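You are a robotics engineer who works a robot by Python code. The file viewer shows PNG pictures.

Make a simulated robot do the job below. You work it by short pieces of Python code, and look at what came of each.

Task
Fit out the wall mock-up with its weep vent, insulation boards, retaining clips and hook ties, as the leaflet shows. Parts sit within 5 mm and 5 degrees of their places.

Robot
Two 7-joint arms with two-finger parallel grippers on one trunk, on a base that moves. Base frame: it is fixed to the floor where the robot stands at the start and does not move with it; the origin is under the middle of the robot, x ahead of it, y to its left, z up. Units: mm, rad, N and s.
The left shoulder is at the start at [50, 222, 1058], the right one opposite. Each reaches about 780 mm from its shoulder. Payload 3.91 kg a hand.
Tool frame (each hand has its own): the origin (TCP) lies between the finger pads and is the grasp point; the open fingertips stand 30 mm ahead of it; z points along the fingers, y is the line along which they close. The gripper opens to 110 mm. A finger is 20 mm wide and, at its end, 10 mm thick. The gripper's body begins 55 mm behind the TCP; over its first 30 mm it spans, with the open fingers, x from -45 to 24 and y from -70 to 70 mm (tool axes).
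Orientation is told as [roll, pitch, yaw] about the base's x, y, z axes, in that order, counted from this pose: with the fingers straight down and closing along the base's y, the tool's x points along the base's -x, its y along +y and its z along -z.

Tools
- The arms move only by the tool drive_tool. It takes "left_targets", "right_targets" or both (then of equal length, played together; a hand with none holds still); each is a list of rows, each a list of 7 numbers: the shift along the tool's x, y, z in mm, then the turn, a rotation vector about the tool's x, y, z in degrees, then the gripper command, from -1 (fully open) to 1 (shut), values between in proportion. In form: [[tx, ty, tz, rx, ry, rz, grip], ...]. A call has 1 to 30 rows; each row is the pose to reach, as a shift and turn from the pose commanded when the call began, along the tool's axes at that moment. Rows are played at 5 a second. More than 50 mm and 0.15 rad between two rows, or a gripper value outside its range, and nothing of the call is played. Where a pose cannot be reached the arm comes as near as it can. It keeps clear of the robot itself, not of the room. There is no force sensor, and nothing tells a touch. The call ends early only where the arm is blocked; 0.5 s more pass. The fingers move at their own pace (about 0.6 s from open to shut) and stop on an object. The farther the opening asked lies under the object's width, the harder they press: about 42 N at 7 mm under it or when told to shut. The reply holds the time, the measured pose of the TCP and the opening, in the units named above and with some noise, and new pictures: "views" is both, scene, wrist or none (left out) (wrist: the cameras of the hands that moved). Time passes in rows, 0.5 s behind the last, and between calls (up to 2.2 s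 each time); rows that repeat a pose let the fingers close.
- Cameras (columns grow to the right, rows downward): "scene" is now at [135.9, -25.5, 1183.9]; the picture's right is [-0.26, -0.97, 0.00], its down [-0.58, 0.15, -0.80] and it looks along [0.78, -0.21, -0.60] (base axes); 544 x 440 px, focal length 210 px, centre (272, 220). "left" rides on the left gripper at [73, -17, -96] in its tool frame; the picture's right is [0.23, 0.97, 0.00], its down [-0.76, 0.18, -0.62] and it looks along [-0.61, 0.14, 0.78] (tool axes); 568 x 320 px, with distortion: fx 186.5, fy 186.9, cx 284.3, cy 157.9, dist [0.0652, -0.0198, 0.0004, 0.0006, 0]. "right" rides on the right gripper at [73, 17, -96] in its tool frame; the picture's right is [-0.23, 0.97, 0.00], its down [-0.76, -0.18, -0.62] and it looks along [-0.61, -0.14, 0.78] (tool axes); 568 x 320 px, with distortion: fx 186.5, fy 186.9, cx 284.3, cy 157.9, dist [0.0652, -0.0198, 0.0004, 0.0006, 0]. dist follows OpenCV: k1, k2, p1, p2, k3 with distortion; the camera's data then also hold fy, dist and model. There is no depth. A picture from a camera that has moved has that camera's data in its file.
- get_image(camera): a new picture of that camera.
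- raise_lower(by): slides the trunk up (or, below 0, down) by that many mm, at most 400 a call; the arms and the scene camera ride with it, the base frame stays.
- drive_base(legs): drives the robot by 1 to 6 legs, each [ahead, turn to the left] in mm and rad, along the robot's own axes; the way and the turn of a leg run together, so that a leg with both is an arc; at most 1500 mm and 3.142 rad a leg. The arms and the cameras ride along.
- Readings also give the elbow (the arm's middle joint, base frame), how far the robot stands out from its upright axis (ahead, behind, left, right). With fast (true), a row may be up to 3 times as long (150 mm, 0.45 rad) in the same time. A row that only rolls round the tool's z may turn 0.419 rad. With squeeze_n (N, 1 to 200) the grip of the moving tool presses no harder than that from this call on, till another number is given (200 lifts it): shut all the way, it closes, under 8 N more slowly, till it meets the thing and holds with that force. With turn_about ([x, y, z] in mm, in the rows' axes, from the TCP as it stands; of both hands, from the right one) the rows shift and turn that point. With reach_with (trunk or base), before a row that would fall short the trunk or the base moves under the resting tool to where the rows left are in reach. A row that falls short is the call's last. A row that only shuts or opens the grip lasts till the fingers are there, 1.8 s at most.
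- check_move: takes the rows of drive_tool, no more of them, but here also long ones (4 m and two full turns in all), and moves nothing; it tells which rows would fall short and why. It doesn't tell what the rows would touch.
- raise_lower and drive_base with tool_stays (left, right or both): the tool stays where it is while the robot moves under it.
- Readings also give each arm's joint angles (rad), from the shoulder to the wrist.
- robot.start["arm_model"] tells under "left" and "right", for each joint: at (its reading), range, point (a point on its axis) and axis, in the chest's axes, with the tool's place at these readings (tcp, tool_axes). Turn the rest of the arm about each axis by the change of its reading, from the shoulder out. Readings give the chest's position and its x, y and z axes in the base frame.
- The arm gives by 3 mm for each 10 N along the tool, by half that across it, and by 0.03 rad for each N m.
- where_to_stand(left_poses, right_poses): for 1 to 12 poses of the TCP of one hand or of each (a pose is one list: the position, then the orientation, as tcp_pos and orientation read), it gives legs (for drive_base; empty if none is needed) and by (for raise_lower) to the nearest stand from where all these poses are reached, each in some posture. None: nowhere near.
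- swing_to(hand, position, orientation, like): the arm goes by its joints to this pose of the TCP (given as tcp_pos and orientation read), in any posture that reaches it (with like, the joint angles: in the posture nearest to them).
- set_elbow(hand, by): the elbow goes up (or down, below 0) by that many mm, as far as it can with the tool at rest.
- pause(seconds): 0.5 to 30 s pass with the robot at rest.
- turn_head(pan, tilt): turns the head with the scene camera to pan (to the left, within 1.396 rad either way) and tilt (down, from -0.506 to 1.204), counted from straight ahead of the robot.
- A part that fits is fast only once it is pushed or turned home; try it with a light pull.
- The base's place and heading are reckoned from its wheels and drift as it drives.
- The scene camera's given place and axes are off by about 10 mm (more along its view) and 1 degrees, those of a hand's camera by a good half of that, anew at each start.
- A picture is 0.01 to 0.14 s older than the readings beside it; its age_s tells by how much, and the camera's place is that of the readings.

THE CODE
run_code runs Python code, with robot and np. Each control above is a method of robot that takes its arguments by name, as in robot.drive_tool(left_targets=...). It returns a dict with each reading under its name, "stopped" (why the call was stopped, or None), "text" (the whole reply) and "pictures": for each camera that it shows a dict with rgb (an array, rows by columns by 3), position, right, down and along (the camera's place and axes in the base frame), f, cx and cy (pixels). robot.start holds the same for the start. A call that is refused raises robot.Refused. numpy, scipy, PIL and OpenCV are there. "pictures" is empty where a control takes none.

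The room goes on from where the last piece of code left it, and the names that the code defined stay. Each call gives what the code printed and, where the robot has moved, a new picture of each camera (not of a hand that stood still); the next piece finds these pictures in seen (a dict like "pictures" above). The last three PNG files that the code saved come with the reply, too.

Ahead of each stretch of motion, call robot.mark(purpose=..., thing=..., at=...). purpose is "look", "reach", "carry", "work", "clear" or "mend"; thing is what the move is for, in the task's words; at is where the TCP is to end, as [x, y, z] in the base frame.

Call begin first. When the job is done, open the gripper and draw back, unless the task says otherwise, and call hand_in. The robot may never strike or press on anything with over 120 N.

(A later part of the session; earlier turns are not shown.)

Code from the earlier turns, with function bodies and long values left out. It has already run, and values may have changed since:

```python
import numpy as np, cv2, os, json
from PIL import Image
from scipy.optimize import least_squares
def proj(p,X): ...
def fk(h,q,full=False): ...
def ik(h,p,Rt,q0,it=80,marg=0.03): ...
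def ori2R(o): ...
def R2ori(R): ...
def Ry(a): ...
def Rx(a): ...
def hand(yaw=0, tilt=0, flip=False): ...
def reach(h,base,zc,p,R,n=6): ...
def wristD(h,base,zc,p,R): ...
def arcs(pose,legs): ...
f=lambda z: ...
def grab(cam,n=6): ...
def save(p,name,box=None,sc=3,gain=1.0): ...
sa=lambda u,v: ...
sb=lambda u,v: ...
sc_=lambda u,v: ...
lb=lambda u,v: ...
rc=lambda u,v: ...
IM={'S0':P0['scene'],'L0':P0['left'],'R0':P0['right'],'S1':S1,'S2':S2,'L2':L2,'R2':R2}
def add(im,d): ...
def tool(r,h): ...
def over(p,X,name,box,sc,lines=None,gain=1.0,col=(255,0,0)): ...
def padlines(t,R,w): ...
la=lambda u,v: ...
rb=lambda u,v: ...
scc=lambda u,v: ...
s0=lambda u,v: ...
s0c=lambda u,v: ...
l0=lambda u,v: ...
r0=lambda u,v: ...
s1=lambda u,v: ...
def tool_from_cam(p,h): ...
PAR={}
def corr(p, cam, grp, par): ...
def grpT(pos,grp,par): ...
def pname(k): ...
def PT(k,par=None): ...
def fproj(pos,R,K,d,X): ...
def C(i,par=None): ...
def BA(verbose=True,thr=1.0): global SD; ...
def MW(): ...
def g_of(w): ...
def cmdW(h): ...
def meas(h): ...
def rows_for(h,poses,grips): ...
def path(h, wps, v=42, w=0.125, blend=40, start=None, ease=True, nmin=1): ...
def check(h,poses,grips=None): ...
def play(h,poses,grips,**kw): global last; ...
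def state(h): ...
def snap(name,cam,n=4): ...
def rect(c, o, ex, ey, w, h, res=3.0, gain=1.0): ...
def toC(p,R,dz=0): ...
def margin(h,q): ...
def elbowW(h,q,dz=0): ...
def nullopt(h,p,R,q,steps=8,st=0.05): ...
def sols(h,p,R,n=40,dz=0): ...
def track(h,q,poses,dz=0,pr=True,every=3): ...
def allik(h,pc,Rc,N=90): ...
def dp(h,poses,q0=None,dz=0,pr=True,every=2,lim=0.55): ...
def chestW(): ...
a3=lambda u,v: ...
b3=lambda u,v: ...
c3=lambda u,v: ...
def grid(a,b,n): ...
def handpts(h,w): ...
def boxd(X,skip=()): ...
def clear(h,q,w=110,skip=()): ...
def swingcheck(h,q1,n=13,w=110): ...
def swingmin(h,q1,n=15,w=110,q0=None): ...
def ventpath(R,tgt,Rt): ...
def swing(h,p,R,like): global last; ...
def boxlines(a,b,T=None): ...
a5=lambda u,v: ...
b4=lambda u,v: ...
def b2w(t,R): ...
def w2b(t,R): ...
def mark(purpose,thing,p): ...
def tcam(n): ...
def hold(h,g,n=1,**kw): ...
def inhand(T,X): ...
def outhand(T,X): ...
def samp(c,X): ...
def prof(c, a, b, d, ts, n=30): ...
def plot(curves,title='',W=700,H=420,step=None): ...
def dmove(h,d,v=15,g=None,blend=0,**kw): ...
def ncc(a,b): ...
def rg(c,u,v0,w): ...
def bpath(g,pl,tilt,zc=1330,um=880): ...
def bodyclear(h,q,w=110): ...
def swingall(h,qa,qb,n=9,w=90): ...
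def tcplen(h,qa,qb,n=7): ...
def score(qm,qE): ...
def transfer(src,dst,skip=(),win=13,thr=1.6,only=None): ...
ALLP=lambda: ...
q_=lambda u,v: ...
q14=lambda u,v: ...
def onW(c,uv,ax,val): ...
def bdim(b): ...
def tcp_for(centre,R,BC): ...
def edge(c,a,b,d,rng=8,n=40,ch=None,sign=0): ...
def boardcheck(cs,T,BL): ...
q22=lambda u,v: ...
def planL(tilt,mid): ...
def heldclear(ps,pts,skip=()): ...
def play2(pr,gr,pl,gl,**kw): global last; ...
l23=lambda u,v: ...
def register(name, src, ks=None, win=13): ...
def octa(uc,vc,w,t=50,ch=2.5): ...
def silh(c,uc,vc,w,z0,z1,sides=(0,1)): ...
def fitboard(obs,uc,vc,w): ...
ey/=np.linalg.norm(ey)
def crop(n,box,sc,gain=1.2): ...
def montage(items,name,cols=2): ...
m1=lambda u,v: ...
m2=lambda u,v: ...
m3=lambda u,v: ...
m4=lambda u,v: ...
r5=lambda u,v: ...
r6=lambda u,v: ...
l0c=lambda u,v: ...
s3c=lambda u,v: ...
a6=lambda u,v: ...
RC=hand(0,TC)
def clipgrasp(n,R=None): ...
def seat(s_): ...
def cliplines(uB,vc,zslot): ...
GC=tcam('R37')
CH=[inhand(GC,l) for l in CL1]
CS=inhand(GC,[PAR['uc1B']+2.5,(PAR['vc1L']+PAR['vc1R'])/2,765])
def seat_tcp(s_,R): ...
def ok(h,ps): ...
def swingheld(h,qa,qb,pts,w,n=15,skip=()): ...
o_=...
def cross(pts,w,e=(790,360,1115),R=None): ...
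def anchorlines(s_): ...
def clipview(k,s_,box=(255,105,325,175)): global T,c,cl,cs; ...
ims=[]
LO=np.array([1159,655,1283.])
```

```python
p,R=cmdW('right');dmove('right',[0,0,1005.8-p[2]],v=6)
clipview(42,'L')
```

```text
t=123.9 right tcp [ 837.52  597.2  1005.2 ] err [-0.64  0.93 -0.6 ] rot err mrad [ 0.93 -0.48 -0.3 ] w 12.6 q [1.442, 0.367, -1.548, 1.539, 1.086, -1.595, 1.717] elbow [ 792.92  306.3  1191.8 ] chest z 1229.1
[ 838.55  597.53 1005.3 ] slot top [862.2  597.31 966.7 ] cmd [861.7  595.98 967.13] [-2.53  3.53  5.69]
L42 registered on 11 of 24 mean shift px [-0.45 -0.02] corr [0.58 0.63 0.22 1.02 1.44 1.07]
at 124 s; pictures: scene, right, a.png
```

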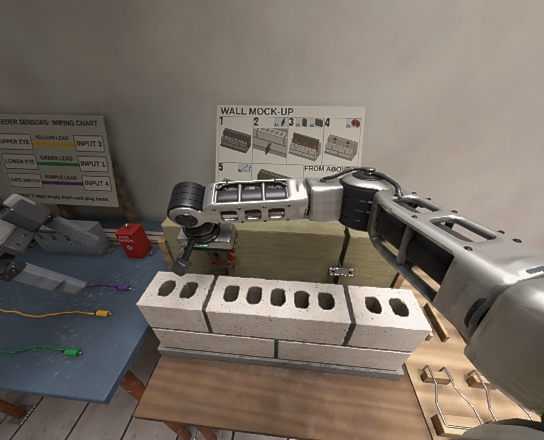

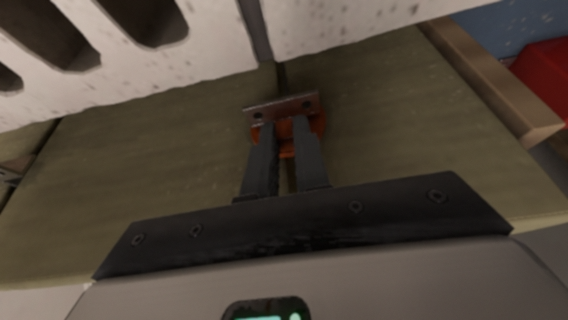

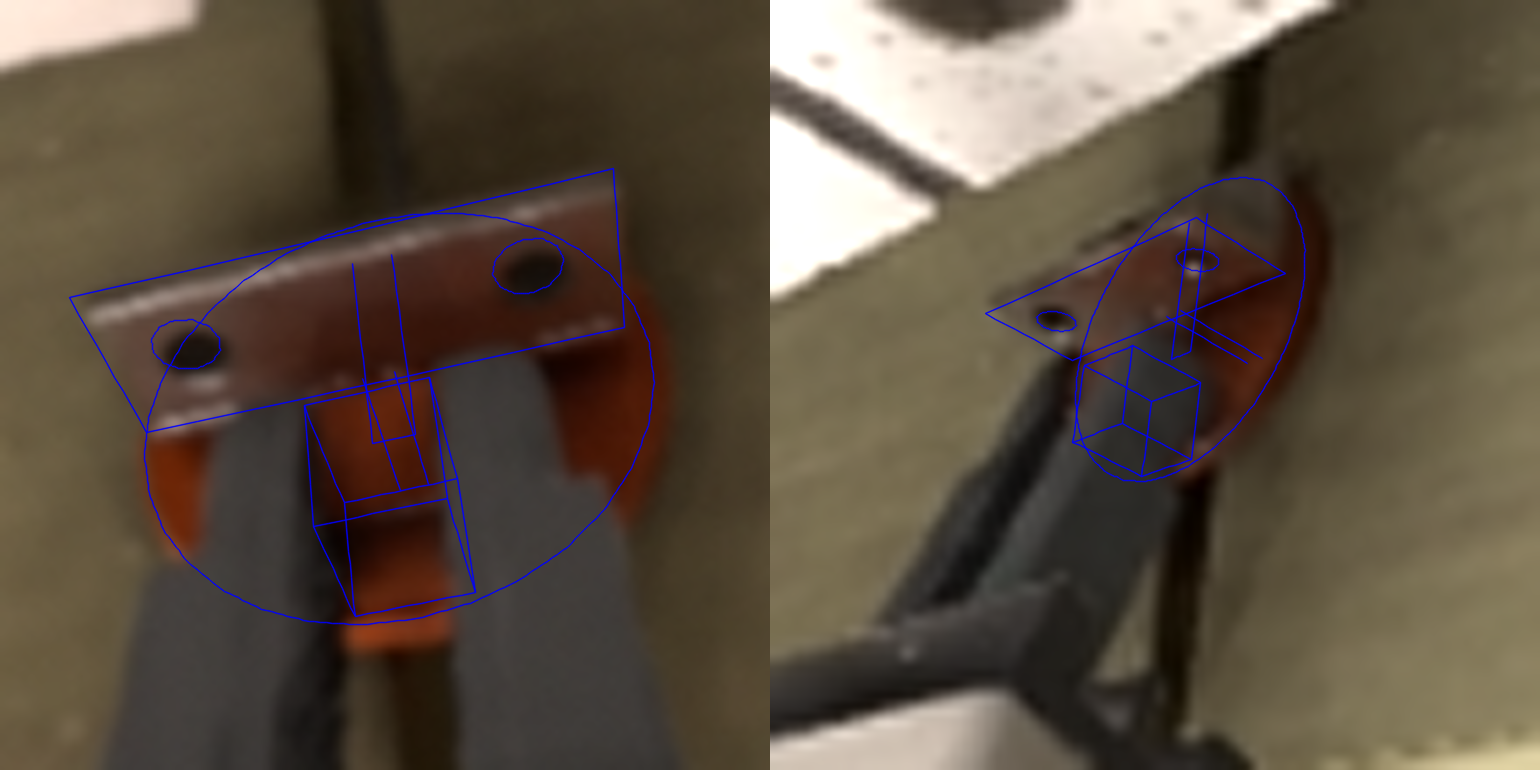

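```python
def orange(c):
    a=np.asarray(c['rgb'],np.float32);return (a[...,0]-a[...,1])/(a[...,0]+a[...,1]+10)
def contour_pts(c,centre,angles,r0,r1):
    o=orange(c);out=[]
    for an in angles:
        rr=np.arange(r0,r1,.1);xs=centre[0]+rr*np.cos(an);ys=centre[1]+rr*np.sin(an)
        y=cv2.remap(o,xs[None].astype(np.float32),ys[None].astype(np.float32),cv2.INTER_CUBIC)[0]
        k=np.where((y[:-1]>0.24)&(y[1:]<=0.24))[0]
        if len(k): out.append([xs[k[-1]],ys[k[-1]]])
    return np.array(out)
def disc_hull(c,ctr,R_=32.7,t=5):
    an=np.linspace(0,2*np.pi,120,endpoint=False)
    X=np.concatenate([np.c_[np.full(120,ctr[0]+d),ctr[1]+R_*np.cos(an),ctr[2]+R_*np.sin(an)] for d in(-t/2,t/2)])
    return cv2.convexHull(proj(c,X).astype(np.float32))
def fitdisc(views,c0,R_=None):
    def f(x):
        r_=[]
        for c,P in views:
            H=disc_hull(c,x[:3],x[3]);r_+=[cv2.pointPolygonTest(H,(float(a),float(b)),True) for a,b in P]
        return np.r_[r_,(x[3]-32.7)/0.3,(x[:2]-c0[:2])/3]
    return least_squares(f,[*c0,32.7],loss='soft_l1',f_scale=0.3,diff_step=None,x_scale=1,jac=lambda x:np.array([(f(x+0.2*e)-f(x-0.2*e))/0.4 for e in np.eye(4)]).T)
ims=[]
for k in(38,39,40,41,42):
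    T_=tcam(f'R{k}');c0=outhand(T_,CS)-[0,0,6];cl_=register(f'L{k}','L23',ks=['brLF','brLB','jLF1','jLF2','jLB1','jLB2','stopLFi','stopLFo','leafLB','vjTL','hL1','hL2'])
    ctr=proj(cl_,c0)[0];P=contour_pts(cl_,ctr,np.linspace(0,2*np.pi,60,endpoint=False),4,20)
    H=disc_hull(cl_,c0);P=np.array([q for q in P if abs(cv2.pointPolygonTest(H,tuple(map(float,q)),True))<1.3])
    s_=fitdisc([(cl_,P)],c0);print(k,len(P),'tcam centre',c0,'fit',s_.x)
    a_=over(cl_,None,None,(262,108,322,172),8,anchorlines('L'),1.5,col=(0,0,255))
    for q in P: cv2.circle(a_,tuple(int(v) for v in((q-[262,108]+.5)*8)),2,(0,255,0),-1)
    cv2.polylines(a_,[((disc_hull(cl_,s_.x[:3],s_.x[3])-[262,108]+.5)*8).astype(np.int32)],True,(255,255,255),1);ims.append(a_)
Image.fromarray(np.vstack([np.hstack(ims[:3]),np.hstack(ims[3:]+[ims[0]*0])])).save('a.png')
```

```text
L38 registered on 8 of 12 mean shift px [-0.21 -1.  ] corr [ 1.22 -0.33  0.78 -1.24  0.48  0.22]
38 38 tcam centre [ 858.15  597.41 1004.4 ] fit [ 858.65  597.69 1001.6    32.69]
L39 registered on 8 of 12 mean shift px [-0.21 -1.04] corr [ 1.36 -0.46  0.95 -0.77  0.88  0.19]
39 40 tcam centre [860.83 596.47 976.28] fit [861.49 596.16 975.75  32.63]
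L40 registered on 8 of 12 mean shift px [-0.52 -0.71] corr [ 1.92 -0.34  0.2   0.67 -0.15 -1.13]
40 23 tcam centre [861.99 596.58 957.5 ] fit [861.4  596.57 954.31  32.74]
L41 registered on 8 of 12 mean shift px [-0.88 -0.17] corr [ 2.61 -0.14 -0.98  0.31  0.83 -1.14]
41 23 tcam centre [861.42 597.83 956.95] fit [860.77 597.52 954.3   32.71]
L42 registered on 8 of 12 mean shift px [-0.75  0.23] corr [0.61 0.35 0.31 1.62 1.93 1.82]
42 24 tcam centre [862.2  597.31 960.7 ] fit [861.93 596.9  958.15  32.69]
at 124 s; pictures: a.png
```

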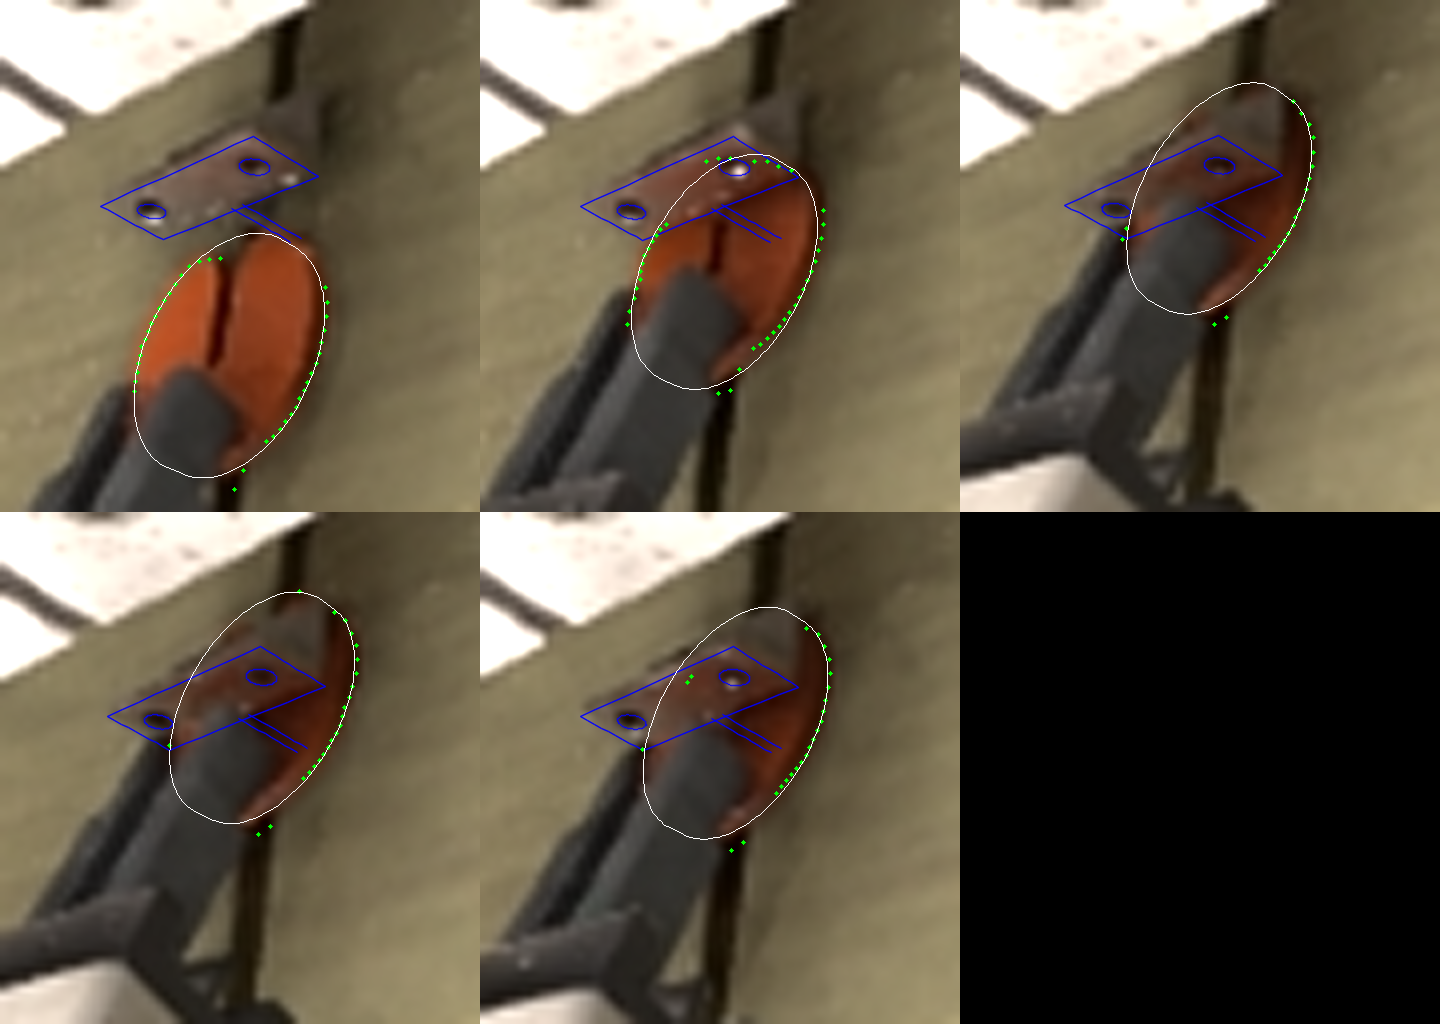

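```python
import inspect
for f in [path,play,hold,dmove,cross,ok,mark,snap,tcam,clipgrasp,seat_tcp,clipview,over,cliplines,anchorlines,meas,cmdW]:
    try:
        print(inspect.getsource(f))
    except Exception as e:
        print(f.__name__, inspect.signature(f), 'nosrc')
print(cmdW('right')); print(meas('right'))
print(PAR)
```

```text
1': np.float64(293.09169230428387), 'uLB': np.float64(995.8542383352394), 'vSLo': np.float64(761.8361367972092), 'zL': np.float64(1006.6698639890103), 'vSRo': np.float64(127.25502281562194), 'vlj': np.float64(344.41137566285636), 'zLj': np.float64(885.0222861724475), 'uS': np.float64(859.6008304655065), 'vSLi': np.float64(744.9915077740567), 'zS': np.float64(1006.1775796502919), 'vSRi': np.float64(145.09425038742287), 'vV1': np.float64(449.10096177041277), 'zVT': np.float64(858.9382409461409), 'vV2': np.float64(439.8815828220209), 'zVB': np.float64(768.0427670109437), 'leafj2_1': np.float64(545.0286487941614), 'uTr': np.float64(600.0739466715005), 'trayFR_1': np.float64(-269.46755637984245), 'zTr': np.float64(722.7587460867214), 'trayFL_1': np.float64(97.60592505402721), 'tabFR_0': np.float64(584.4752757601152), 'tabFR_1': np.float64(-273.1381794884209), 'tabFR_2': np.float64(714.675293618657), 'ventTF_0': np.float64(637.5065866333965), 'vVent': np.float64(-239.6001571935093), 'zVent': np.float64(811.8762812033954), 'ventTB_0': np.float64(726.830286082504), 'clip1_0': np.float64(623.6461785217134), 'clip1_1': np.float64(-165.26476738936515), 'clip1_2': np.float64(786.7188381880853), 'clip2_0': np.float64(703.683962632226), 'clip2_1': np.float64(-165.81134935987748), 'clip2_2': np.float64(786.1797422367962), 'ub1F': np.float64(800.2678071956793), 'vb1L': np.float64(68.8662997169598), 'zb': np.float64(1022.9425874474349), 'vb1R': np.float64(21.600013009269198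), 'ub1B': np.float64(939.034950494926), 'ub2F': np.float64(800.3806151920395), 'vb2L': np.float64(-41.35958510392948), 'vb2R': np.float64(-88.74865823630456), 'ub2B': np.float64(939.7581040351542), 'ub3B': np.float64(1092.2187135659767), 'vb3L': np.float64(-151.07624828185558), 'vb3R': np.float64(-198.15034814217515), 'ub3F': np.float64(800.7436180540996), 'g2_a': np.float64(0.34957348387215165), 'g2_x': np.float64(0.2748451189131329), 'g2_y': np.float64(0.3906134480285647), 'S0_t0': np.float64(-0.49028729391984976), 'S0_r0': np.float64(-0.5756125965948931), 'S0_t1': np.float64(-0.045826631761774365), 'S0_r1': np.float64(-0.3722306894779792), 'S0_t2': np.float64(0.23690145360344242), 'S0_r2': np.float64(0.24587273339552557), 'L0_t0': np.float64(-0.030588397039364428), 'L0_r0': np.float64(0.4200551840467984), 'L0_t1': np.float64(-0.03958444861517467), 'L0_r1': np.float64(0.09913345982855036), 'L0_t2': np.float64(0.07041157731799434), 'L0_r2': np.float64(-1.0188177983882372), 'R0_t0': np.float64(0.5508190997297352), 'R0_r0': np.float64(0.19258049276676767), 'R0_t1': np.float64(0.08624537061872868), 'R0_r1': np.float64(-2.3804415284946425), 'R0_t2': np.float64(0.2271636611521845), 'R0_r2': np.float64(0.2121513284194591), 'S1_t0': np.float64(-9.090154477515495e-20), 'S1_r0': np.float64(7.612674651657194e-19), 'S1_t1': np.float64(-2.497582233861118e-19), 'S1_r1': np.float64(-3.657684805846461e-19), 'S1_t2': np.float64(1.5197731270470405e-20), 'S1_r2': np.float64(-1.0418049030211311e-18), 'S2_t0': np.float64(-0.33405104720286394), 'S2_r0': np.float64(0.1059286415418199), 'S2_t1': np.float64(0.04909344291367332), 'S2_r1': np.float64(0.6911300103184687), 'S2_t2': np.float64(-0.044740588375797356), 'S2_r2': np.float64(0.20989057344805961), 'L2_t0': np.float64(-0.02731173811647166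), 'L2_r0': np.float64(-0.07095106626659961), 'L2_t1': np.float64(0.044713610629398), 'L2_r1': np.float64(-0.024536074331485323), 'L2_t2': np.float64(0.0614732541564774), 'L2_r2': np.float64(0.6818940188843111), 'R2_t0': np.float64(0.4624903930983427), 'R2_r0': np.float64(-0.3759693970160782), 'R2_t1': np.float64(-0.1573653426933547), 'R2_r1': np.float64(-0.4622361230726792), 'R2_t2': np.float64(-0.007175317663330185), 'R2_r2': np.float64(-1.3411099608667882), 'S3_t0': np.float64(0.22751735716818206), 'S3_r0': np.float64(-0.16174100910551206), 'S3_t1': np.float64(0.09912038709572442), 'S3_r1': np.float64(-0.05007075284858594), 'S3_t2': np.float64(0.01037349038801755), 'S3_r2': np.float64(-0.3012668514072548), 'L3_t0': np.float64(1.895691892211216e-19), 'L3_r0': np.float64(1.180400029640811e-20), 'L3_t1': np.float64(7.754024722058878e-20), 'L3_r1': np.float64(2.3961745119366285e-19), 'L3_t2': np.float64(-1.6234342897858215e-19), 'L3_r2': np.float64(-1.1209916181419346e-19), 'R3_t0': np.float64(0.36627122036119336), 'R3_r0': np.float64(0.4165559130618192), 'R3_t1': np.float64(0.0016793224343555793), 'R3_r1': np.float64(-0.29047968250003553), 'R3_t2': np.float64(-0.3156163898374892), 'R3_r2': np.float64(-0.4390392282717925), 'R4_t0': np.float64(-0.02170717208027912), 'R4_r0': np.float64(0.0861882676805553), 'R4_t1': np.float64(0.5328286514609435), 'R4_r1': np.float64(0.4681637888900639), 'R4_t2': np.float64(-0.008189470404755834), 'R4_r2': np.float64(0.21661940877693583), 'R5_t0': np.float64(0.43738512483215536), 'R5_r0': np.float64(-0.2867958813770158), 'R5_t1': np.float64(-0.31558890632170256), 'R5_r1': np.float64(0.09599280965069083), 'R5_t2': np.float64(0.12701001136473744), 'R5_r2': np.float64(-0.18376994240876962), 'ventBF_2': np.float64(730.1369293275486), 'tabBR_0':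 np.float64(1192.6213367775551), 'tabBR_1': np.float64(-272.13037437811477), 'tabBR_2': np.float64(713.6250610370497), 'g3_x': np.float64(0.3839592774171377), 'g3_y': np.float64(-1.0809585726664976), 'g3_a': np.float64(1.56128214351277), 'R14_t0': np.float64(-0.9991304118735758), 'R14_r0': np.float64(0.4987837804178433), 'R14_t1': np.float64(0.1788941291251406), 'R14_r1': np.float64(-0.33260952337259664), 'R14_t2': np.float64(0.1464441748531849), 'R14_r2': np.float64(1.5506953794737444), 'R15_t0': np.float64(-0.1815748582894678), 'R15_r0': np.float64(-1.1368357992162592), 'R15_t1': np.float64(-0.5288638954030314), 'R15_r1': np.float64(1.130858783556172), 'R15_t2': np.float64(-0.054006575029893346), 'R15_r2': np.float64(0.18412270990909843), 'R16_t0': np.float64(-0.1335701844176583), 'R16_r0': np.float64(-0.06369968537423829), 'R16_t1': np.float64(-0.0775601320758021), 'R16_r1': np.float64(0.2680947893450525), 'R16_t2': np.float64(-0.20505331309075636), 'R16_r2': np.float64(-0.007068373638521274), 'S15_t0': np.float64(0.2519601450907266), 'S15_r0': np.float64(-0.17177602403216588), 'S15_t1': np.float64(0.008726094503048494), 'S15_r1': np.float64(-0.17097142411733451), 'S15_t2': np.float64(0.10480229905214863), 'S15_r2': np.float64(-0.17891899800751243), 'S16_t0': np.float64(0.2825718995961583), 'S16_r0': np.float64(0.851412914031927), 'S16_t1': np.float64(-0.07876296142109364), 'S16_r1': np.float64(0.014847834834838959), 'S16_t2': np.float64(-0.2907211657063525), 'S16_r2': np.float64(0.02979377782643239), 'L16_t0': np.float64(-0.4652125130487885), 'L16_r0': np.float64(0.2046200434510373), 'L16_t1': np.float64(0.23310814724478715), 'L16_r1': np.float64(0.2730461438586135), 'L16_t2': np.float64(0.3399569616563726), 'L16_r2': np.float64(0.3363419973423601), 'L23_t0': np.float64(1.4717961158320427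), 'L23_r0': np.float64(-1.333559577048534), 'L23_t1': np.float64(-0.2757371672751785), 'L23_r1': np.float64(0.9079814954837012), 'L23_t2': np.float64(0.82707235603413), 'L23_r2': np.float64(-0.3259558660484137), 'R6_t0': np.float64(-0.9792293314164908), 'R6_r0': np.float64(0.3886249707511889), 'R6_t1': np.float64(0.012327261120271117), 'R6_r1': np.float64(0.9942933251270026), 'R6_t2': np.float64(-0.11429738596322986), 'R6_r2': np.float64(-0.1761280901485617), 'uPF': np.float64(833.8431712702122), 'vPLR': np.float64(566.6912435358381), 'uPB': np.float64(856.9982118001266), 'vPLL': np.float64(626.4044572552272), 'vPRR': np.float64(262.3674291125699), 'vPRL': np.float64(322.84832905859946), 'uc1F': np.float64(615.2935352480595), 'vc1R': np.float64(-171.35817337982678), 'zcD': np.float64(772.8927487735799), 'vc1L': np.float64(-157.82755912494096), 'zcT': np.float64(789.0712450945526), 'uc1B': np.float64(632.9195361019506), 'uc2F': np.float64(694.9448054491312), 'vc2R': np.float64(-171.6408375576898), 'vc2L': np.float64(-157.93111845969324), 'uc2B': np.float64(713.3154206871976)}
at 124 s; pictures: none, as the robot has not moved
```

```python
print(cmdW('right')); print(meas('right'))
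print(sorted(IM.keys()))
print(CS,CH,GC)
```

```text
(array([ 838.16,  596.28, 1005.8 ]), array([[-0.93, -0.  ,  0.36],
       [-0.  ,  1.  , -0.  ],
       [-0.36, -0.  , -0.93]]))
(array([ 837.52,  597.2 , 1005.2 ]), array([[-0.93,  0.  ,  0.36],
       [ 0.  ,  1.  ,  0.  ],
       [-0.36,  0.  , -0.93]]))
['L0', 'L16', 'L2', 'L23', 'L25', 'L26', 'L27', 'L28', 'L29', 'L3', 'L31', 'L32', 'L33', 'L34', 'L38', 'L39', 'L40', 'L41', 'L42', 'R0', 'R10', 'R11', 'R12', 'R13', 'R14', 'R15', 'R16', 'R17', 'R18', 'R19', 'R2', 'R20', 'R21', 'R22', 'R23', 'R24', 'R25', 'R26', 'R27', 'R28', 'R29', 'R3', 'R30', 'R31', 'R32', 'R33', 'R34', 'R35', 'R36', 'R37', 'R38', 'R38a', 'R39', 'R4', 'R40', 'R41', 'R42', 'R5', 'R6', 'R7', 'R8', 'R9', 'S0', 'S1', 'S10', 'S12', 'S14', 'S15', 'S16', 'S17', 'S19', 'S2', 'S20', 'S22', 'S23', 'S25', 'S26', 'S27', 'S29', 'S3', 'S31', 'S32', 'S33', 'S34', 'S38', 'S39', 'S40', 'S41', 'S42', 'S9']
[-8.12 -0.3  44.54] [array([[ -3.45,  31.67,  49.27],
       [ -5.72,  31.07,  43.46],
       [ -7.92,  29.28,  37.86],
       [ -9.95,  26.34,  32.71],
       [-11.74,  22.38,  28.18],
       [-13.21,  17.54,  24.47],
       [-14.32,  12.02,  21.7 ],
       [-15.01,   6.02,  20.  ],
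       [-15.27,  -0.22,  19.41],
       [-15.07,  -6.46,  19.97],
       [-14.44, -12.47,  21.66],
       [-13.39, -18.01,  24.4 ],
       [-11.97, -22.88,  28.1 ],
       [-10.22, -26.88,  32.61],
       [ -8.22, -29.85,  37.76],
       [ -6.04, -31.69,  43.34],
       [ -3.77, -32.33,  49.16],
       [ -1.49, -31.74,  54.97],
       [  0.7 , -29.94,  60.56],
       [  2.73, -27.  ,  65.72],
       [  4.52, -23.04,  70.25],
       [  5.99, -18.21,  73.96],
       [  7.1 , -12.68,  76.72],
       [  7.79,  -6.69,  78.43],
       [  8.05,  -0.45,  79.02],
       [  7.85,   5.8 ,  78.45],
       [  7.22,  11.81,  76.77],
       [  6.17,  17.35,  74.03],
       [  4.75,  22.21,  70.33],
       [  3.  ,  26.21,  65.82],
       [  1.  ,  29.19,  60.67],
       [ -1.18,  31.03,  55.09],
       [ -3.45,  31.67,  49.27]]), array([[ 7.83, -7.25, 29.68],
       [ 1.97, -7.2 , 14.69],
       [ 2.04,  6.6 , 14.71],
       [ 7.9 ,  6.55, 29.71],
       [ 7.83, -7.25, 29.68]]), array([[ -8.74,  -7.18,  36.16],
       [-14.61,  -7.12,  21.17],
       [-14.54,   6.68,  21.2 ],
       [ -8.67,   6.62,  36.19],
       [ -8.74,  -7.18,  36.16]]), array([[ 7.83, -7.25, 29.68],
       [-8.74, -7.18, 36.16]]), array([[  1.97,  -7.2 ,  14.69],
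       [-14.61,  -7.12,  21.17]]), array([[ 7.9 ,  6.55, 29.71],
       [-8.67,  6.62, 36.19]]), array([[  2.04,   6.6 ,  14.71],
       [-14.54,   6.68,  21.2 ]]), array([[ 5.48, -3.12, 72.49],
       [-5.81, -3.01, 43.62],
       [-5.78,  2.39, 43.63],
       [ 5.51,  2.28, 72.5 ]])] (array([ 611.63, -164.33,  803.52]), array([[-0.93,  0.  ,  0.36],
       [ 0.01,  1.  ,  0.  ],
       [-0.36,  0.  , -0.93]]))
at 124 s; pictures: none, as the robot has not moved
```

```python
import os,glob
fs=sorted(glob.glob('*.png'),key=os.path.getmtime)
print(os.getcwd(),len(fs)); print(fs[-60:]); print([f for f in fs if 'leaf' in f.lower() or 'lf' in f.lower()])
c=C('L42'); print({k:(v if k!='rgb' else v.shape) for k,v in c.items()})
```

```text
/workdir/runs/start0 3
['c.png', 'b.png', 'a.png']
[]
{'position': array([ 627.  ,  867.02, 1153.3 ]), 'right': array([ 0.74,  0.66, -0.13]), 'down': array([ 0.33, -0.19,  0.92]), 'along': array([ 0.59, -0.73, -0.36]), 'f': 186.5, 'cx': 284.3, 'cy': 157.9, 'fy': 186.9, 'dist': array([ 0.07, -0.02,  0.  ,  0.  ,  0.  ]), 'model': 'radial', 'age_s': 0.045, 'rgb': (320, 568, 3)}
at 124 s; pictures: none, as the robot has not moved
```

```python
from PIL import Image
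# find views in which the leaflet is biggest
ctr=np.array([1010,445,1150.])
res=[]
for n in IM:
    try:
        c=C(n); uv=proj(c,np.array([ctr,ctr+[0,100,0]]))
        d=np.linalg.norm(ctr-c['position']); 
        H,Wd=c['rgb'].shape[:2]
        if (ctr-c['position'])@c['along']>0 and 0<uv[0][0]<Wd and 0<uv[0][1]<H: res.append((round(float(np.linalg.norm(uv[0]-uv[1])),1),n,uv[0].round()))
    except Exception as e: pass
print(sorted(res,reverse=True)[:12])
save(C('L42'),'a.png',sc=2)
save(C('R42'),'b.png',sc=2)
save(C('S42'),'c.png',sc=2)
```

```text
[(602.0, 'R7', array([347., 181.])), (600.5, 'R6', array([349., 182.])), (236.5, 'R8', array([566., 234.])), (79.6, 'R38', array([201., 319.])), (79.6, 'R31', array([168.,  20.])), (79.2, 'R32', array([153.,  80.])), (78.5, 'L3', array([  7., 175.])), (72.4, 'R38a', array([556., 228.])), (66.6, 'R34', array([145., 226.])), (40.4, 'R2', array([306., 181.])), (37.7, 'S2', array([286., 172.])), (37.5, 'S42', array([285., 170.]))]
at 124 s; pictures: a.png, b.png, c.png
```

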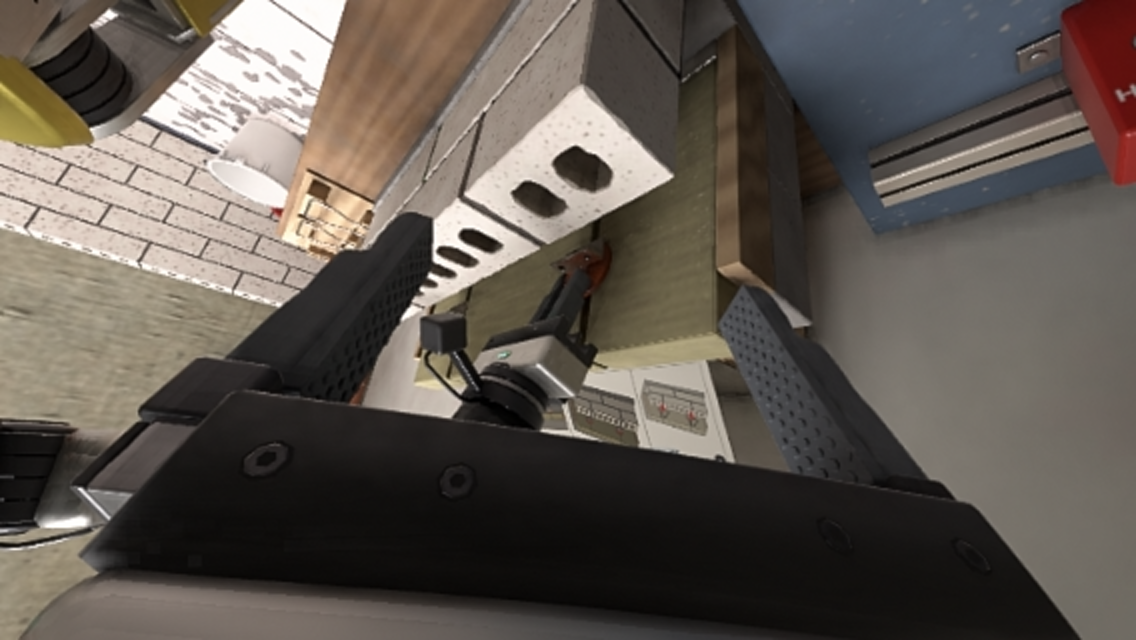

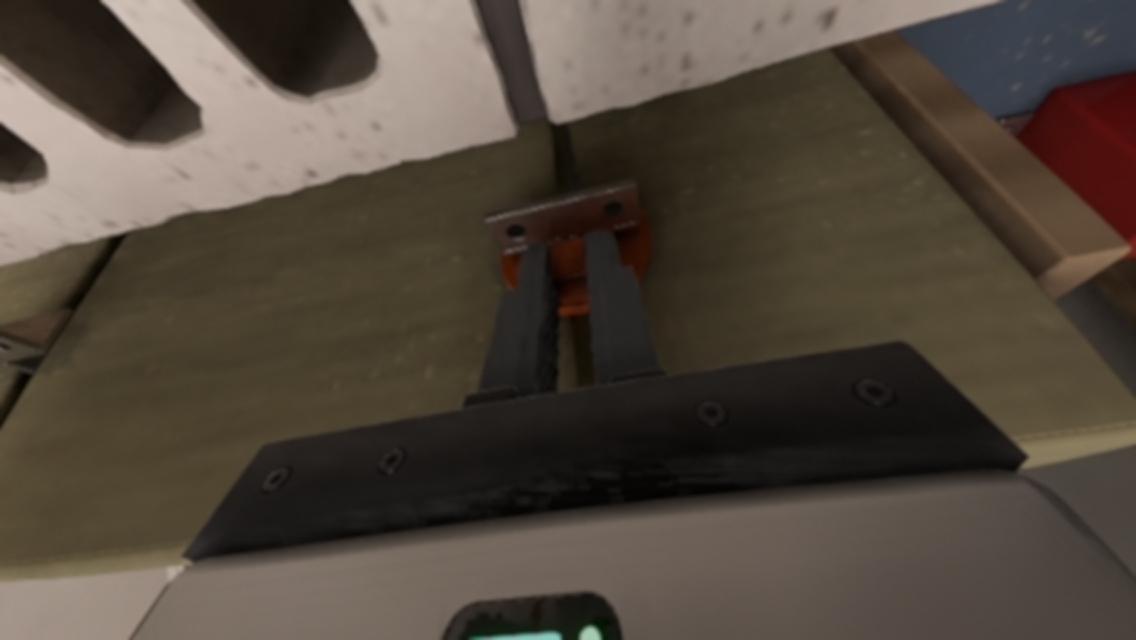

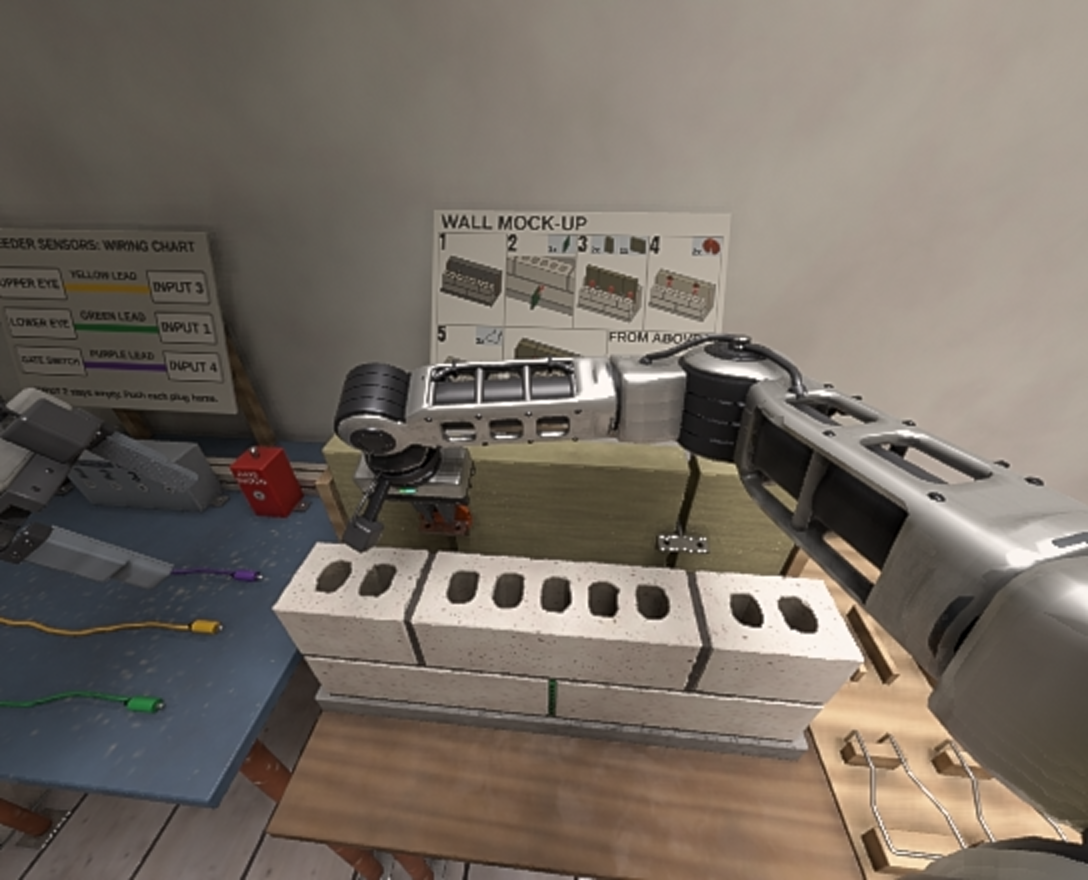

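```python
save(C('R6'),'a.png',sc=2)
save(C('R7'),'b.png',sc=2)
print(C('R6')['position'],C('R7')['position'])
```

```text
[ 520.35 -222.57  846.31] [ 520.78 -225.4   846.43]
at 124 s; pictures: a.png, b.png
```

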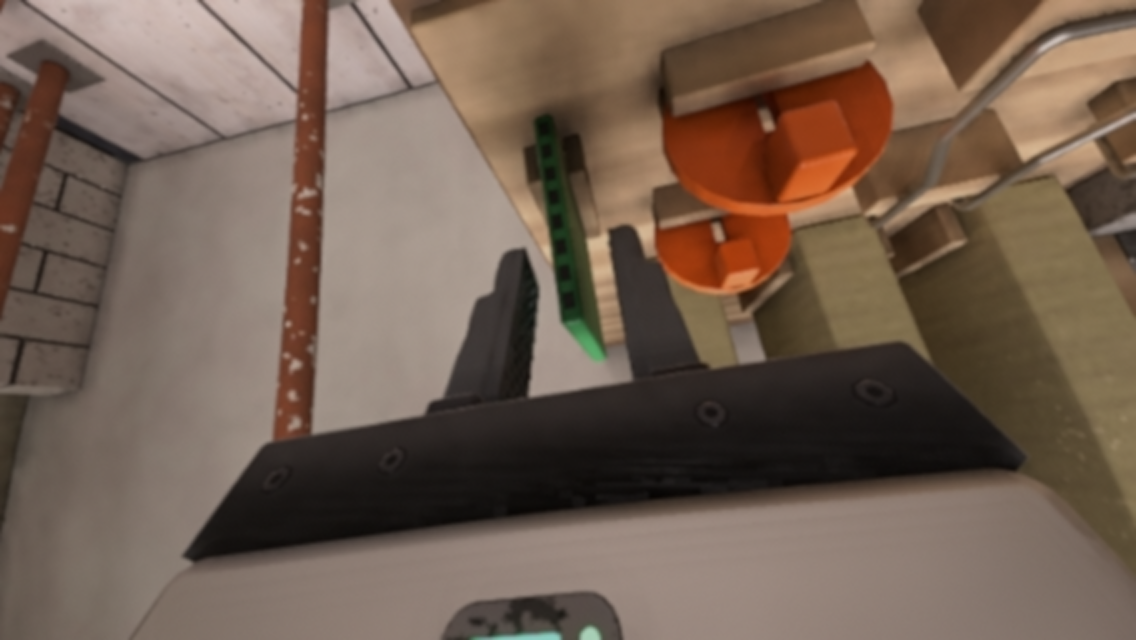

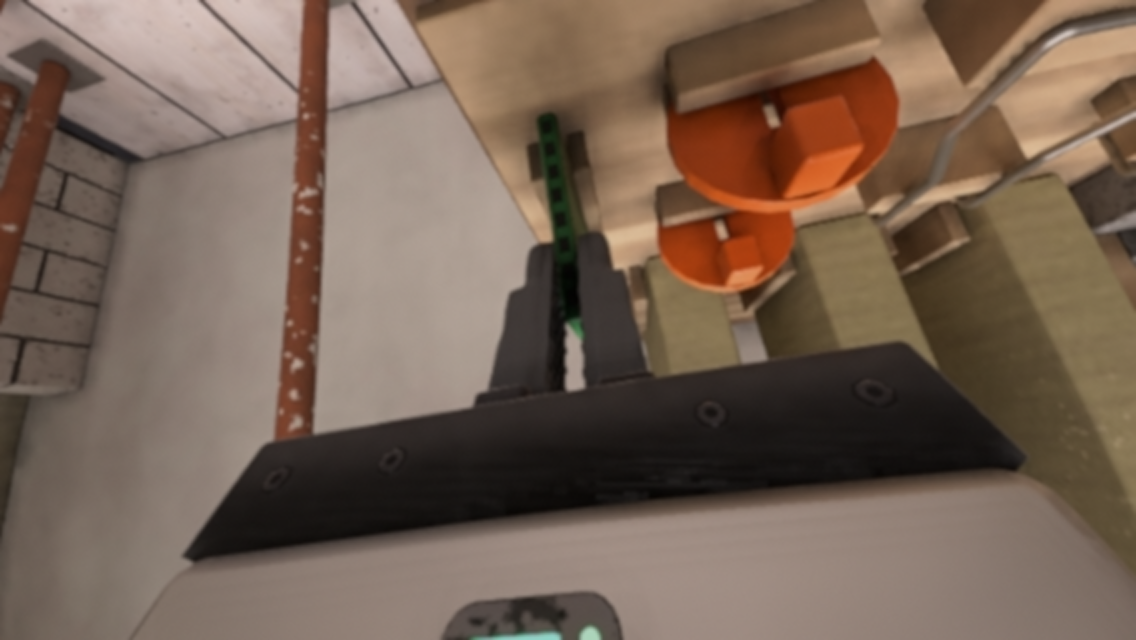

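```python
res=[]
for n in IM:
    try:
        c=C(n); v=ctr-c['position']; d=np.linalg.norm(v); ang=np.degrees(np.arccos(v@c['along']/d))
        if ang<55: res.append((round(d),round(ang),n))
    except Exception as e: pass
print(sorted(res)[:25])
```

```text
[(208, 39, 'R34'), (242, 38, 'R32'), (319, 43, 'R31'), (325, 43, 'R38'), (327, 47, 'R39'), (329, 50, 'R42'), (331, 50, 'R40'), (333, 50, 'R41'), (350, 43, 'R21'), (352, 43, 'R20'), (362, 32, 'R22'), (416, 12, 'R19'), (434, 10, 'R2'), (515, 47, 'R11'), (517, 17, 'R3'), (521, 50, 'R13'), (538, 55, 'L3'), (548, 42, 'R14'), (556, 48, 'R12'), (557, 45, 'R10'), (564, 13, 'S2'), (569, 14, 'S16'), (569, 14, 'S17'), (569, 14, 'S19'), (569, 14, 'S23')]
at 124 s; pictures: none, as the robot has not moved
```

```python
save(C('R2'),'a.png',box=(220,110,400,250),sc=7)
save(C('S2'),'b.png',box=(205,95,380,240),sc=7)
save(C('L3'),'c.png',sc=2)
```

```text
at 124 s; pictures: a.png, b.png, c.png
```

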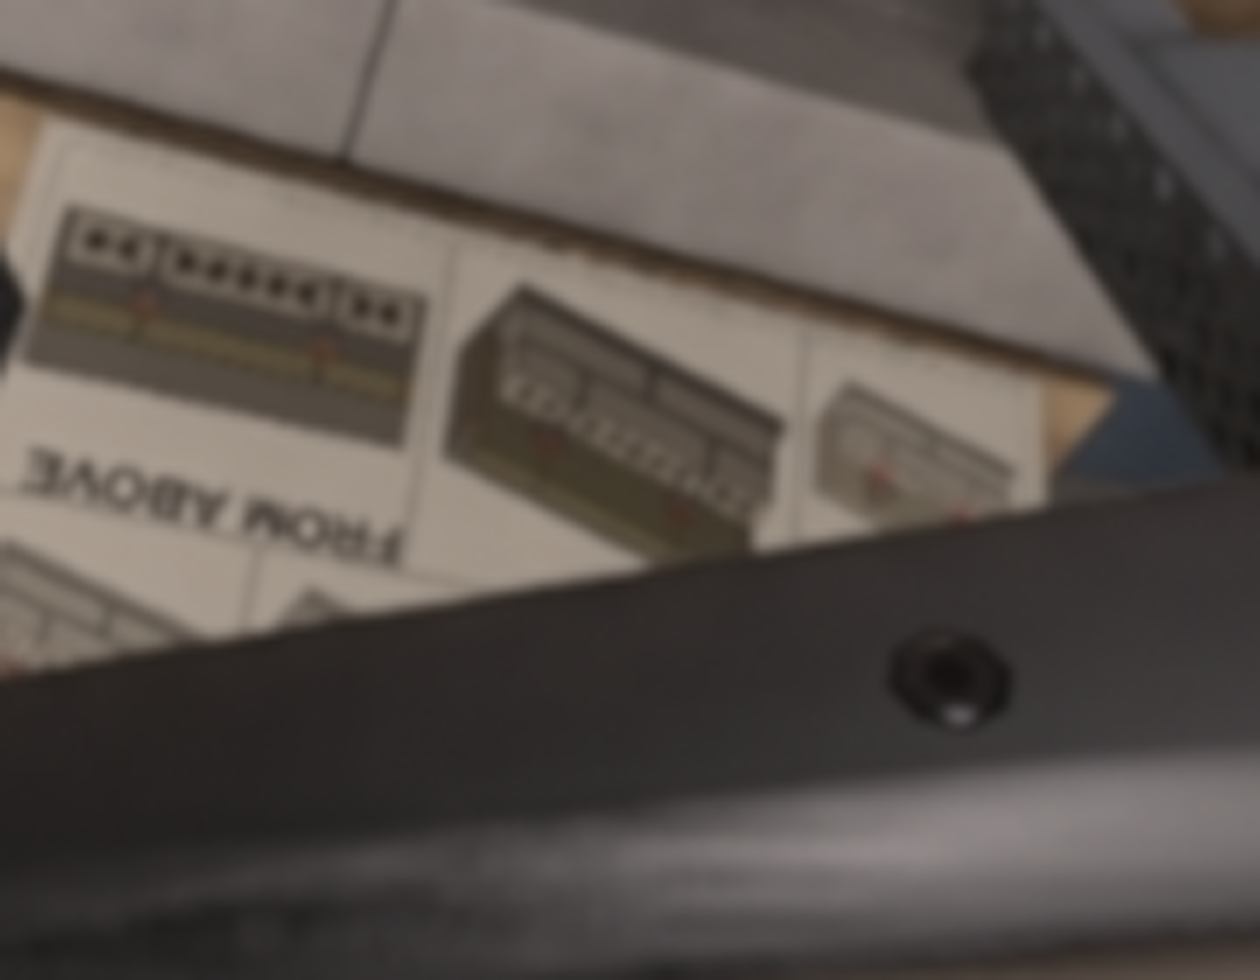

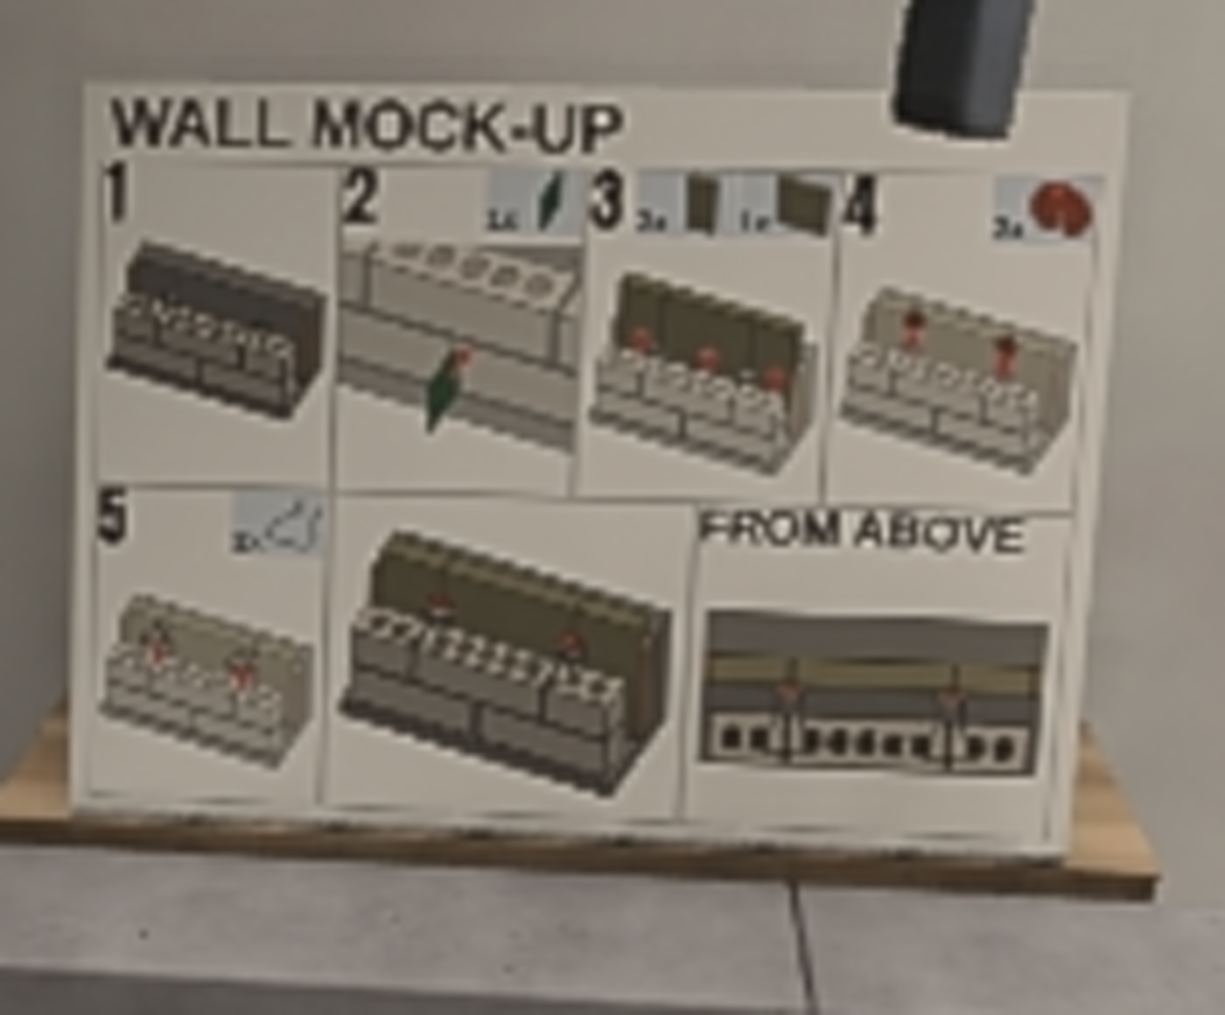

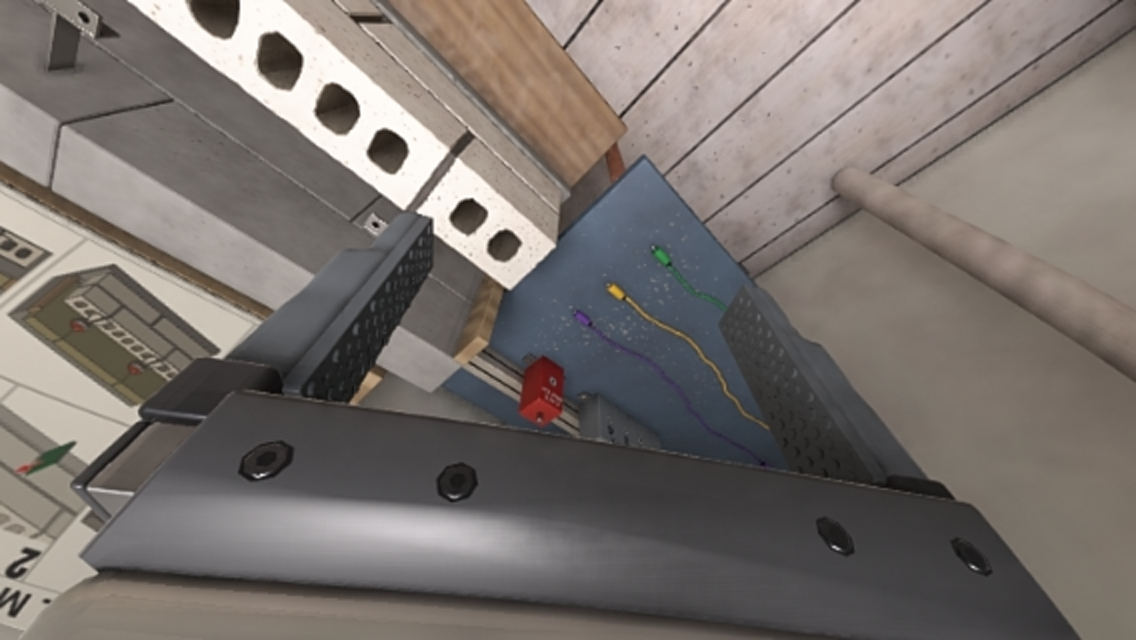

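```python
p0,R0_=cmdW('right')
up=p0+[1.5,0,13]; dn=np.array([p0[0]+1.5,p0[1],993.0])
ps,gs=path('right',[(up,RC,1.0),(dn,RC,1.0)],v=11,blend=0)
print(len(ps),ok('right',ps))
mark('work','retaining clip',np.array([dn[0],dn[1],1001.3]))
r=play('right',ps,gs)
print(r['stopped'],meas('right')[0])
snap('L43','left'); snap('R43','right')
r=dmove('right',[0,0,10.6],v=11)
print(cmdW('right')[0],meas('right')[0])
snap('L44','left'); snap('R44','right')
for n in ['L43','L44']: register(n,'L23')
montage([(C('L43'),(255,105,325,175),8),(C('L44'),(255,105,325,175),8)],'a.png') if False else None
save(C('L43'),'a.png',box=(255,105,325,175),sc=10); save(C('L44'),'b.png',box=(255,105,325,175),sc=10)
```

```text
6 (True, '')
t=125.3 right tcp [ 837.35  596.23 1002.1 ] err [-2.31 -0.04  9.1 ] rot err mrad [ 3.72 -6.49 -1.22] w 12.6 q [1.447, 0.367, -1.571, 1.532, 1.091, -1.574, 1.723] elbow [ 791.98  308.02 1194.2 ] chest z 1229.1
Traceback (most recent call last):
  File "code99", line 7, in <module>
    print(r['stopped'],meas('right')[0])
          ~^^^^^^^^^^^
TypeError: 'bool' object is not subscriptable
at 125 s; pictures: scene, right
```

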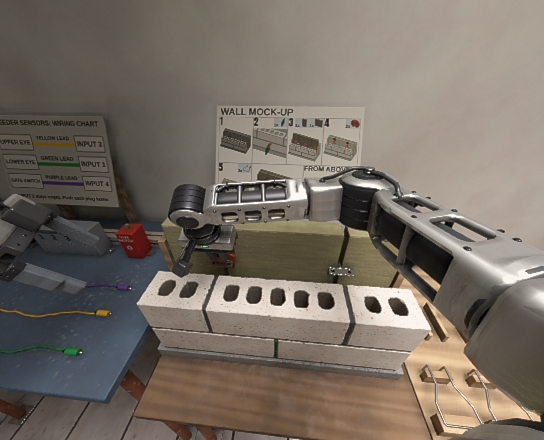

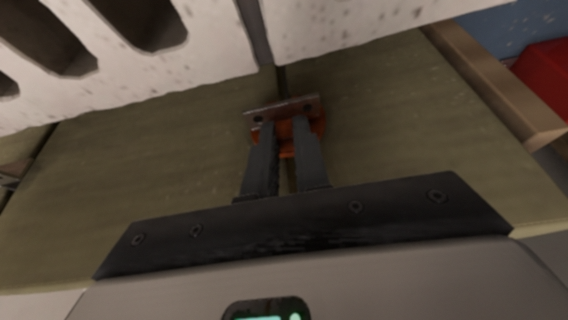

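```python
snap('L43','left'); snap('R43','right')
print(meas('right')[0])
mark('work','retaining clip',np.array([839.6,596.3,1004]))
r=dmove('right',[0,0,11.2],v=11)
print(cmdW('right')[0],meas('right')[0])
snap('L44','left'); snap('R44','right')
print(meas('right')[0])
for n in ['L43','L44']: register(n,'L23')
save(C('L43'),'a.png',box=(255,105,325,175),sc=10); save(C('L44'),'b.png',box=(255,105,325,175),sc=10)
for n in ['R40','R41','R42','R43','R44']: print(n,tcam(n)[0])
```

```text
[ 837.35  596.23 1002.1 ]
t=126.4 right tcp [ 838.17  596.64 1003.3 ] err [-1.49  0.37 -0.9 ] rot err mrad [0.93 6.52 1.69] w 12.6 q [1.45, 0.37, -1.564, 1.534, 1.103, -1.58, 1.716] elbow [ 790.98  306.64 1195.5 ] chest z 1228.7
[ 839.66  596.28 1004.2 ] [ 838.17  596.64 1003.3 ]
[ 838.17  596.64 1003.3 ]
L43 registered on 11 of 24 mean shift px [-0.7  -0.76] corr [ 2.44  0.   -0.72  0.56 -0.54 -0.42]
L44 registered on 11 of 24 mean shift px [-0.21  0.59] corr [ 0.67  0.88 -1.48  0.37  0.59 -0.99]
R40 [ 837.9   596.81 1001.84]
R41 [ 837.09  597.98 1001.13]
R42 [ 838.55  597.53 1005.3 ]
R43 [ 837.44  596.94 1002.19]
R44 [ 838.11  596.12 1002.8 ]
at 126 s; pictures: scene, a.png, b.png
```

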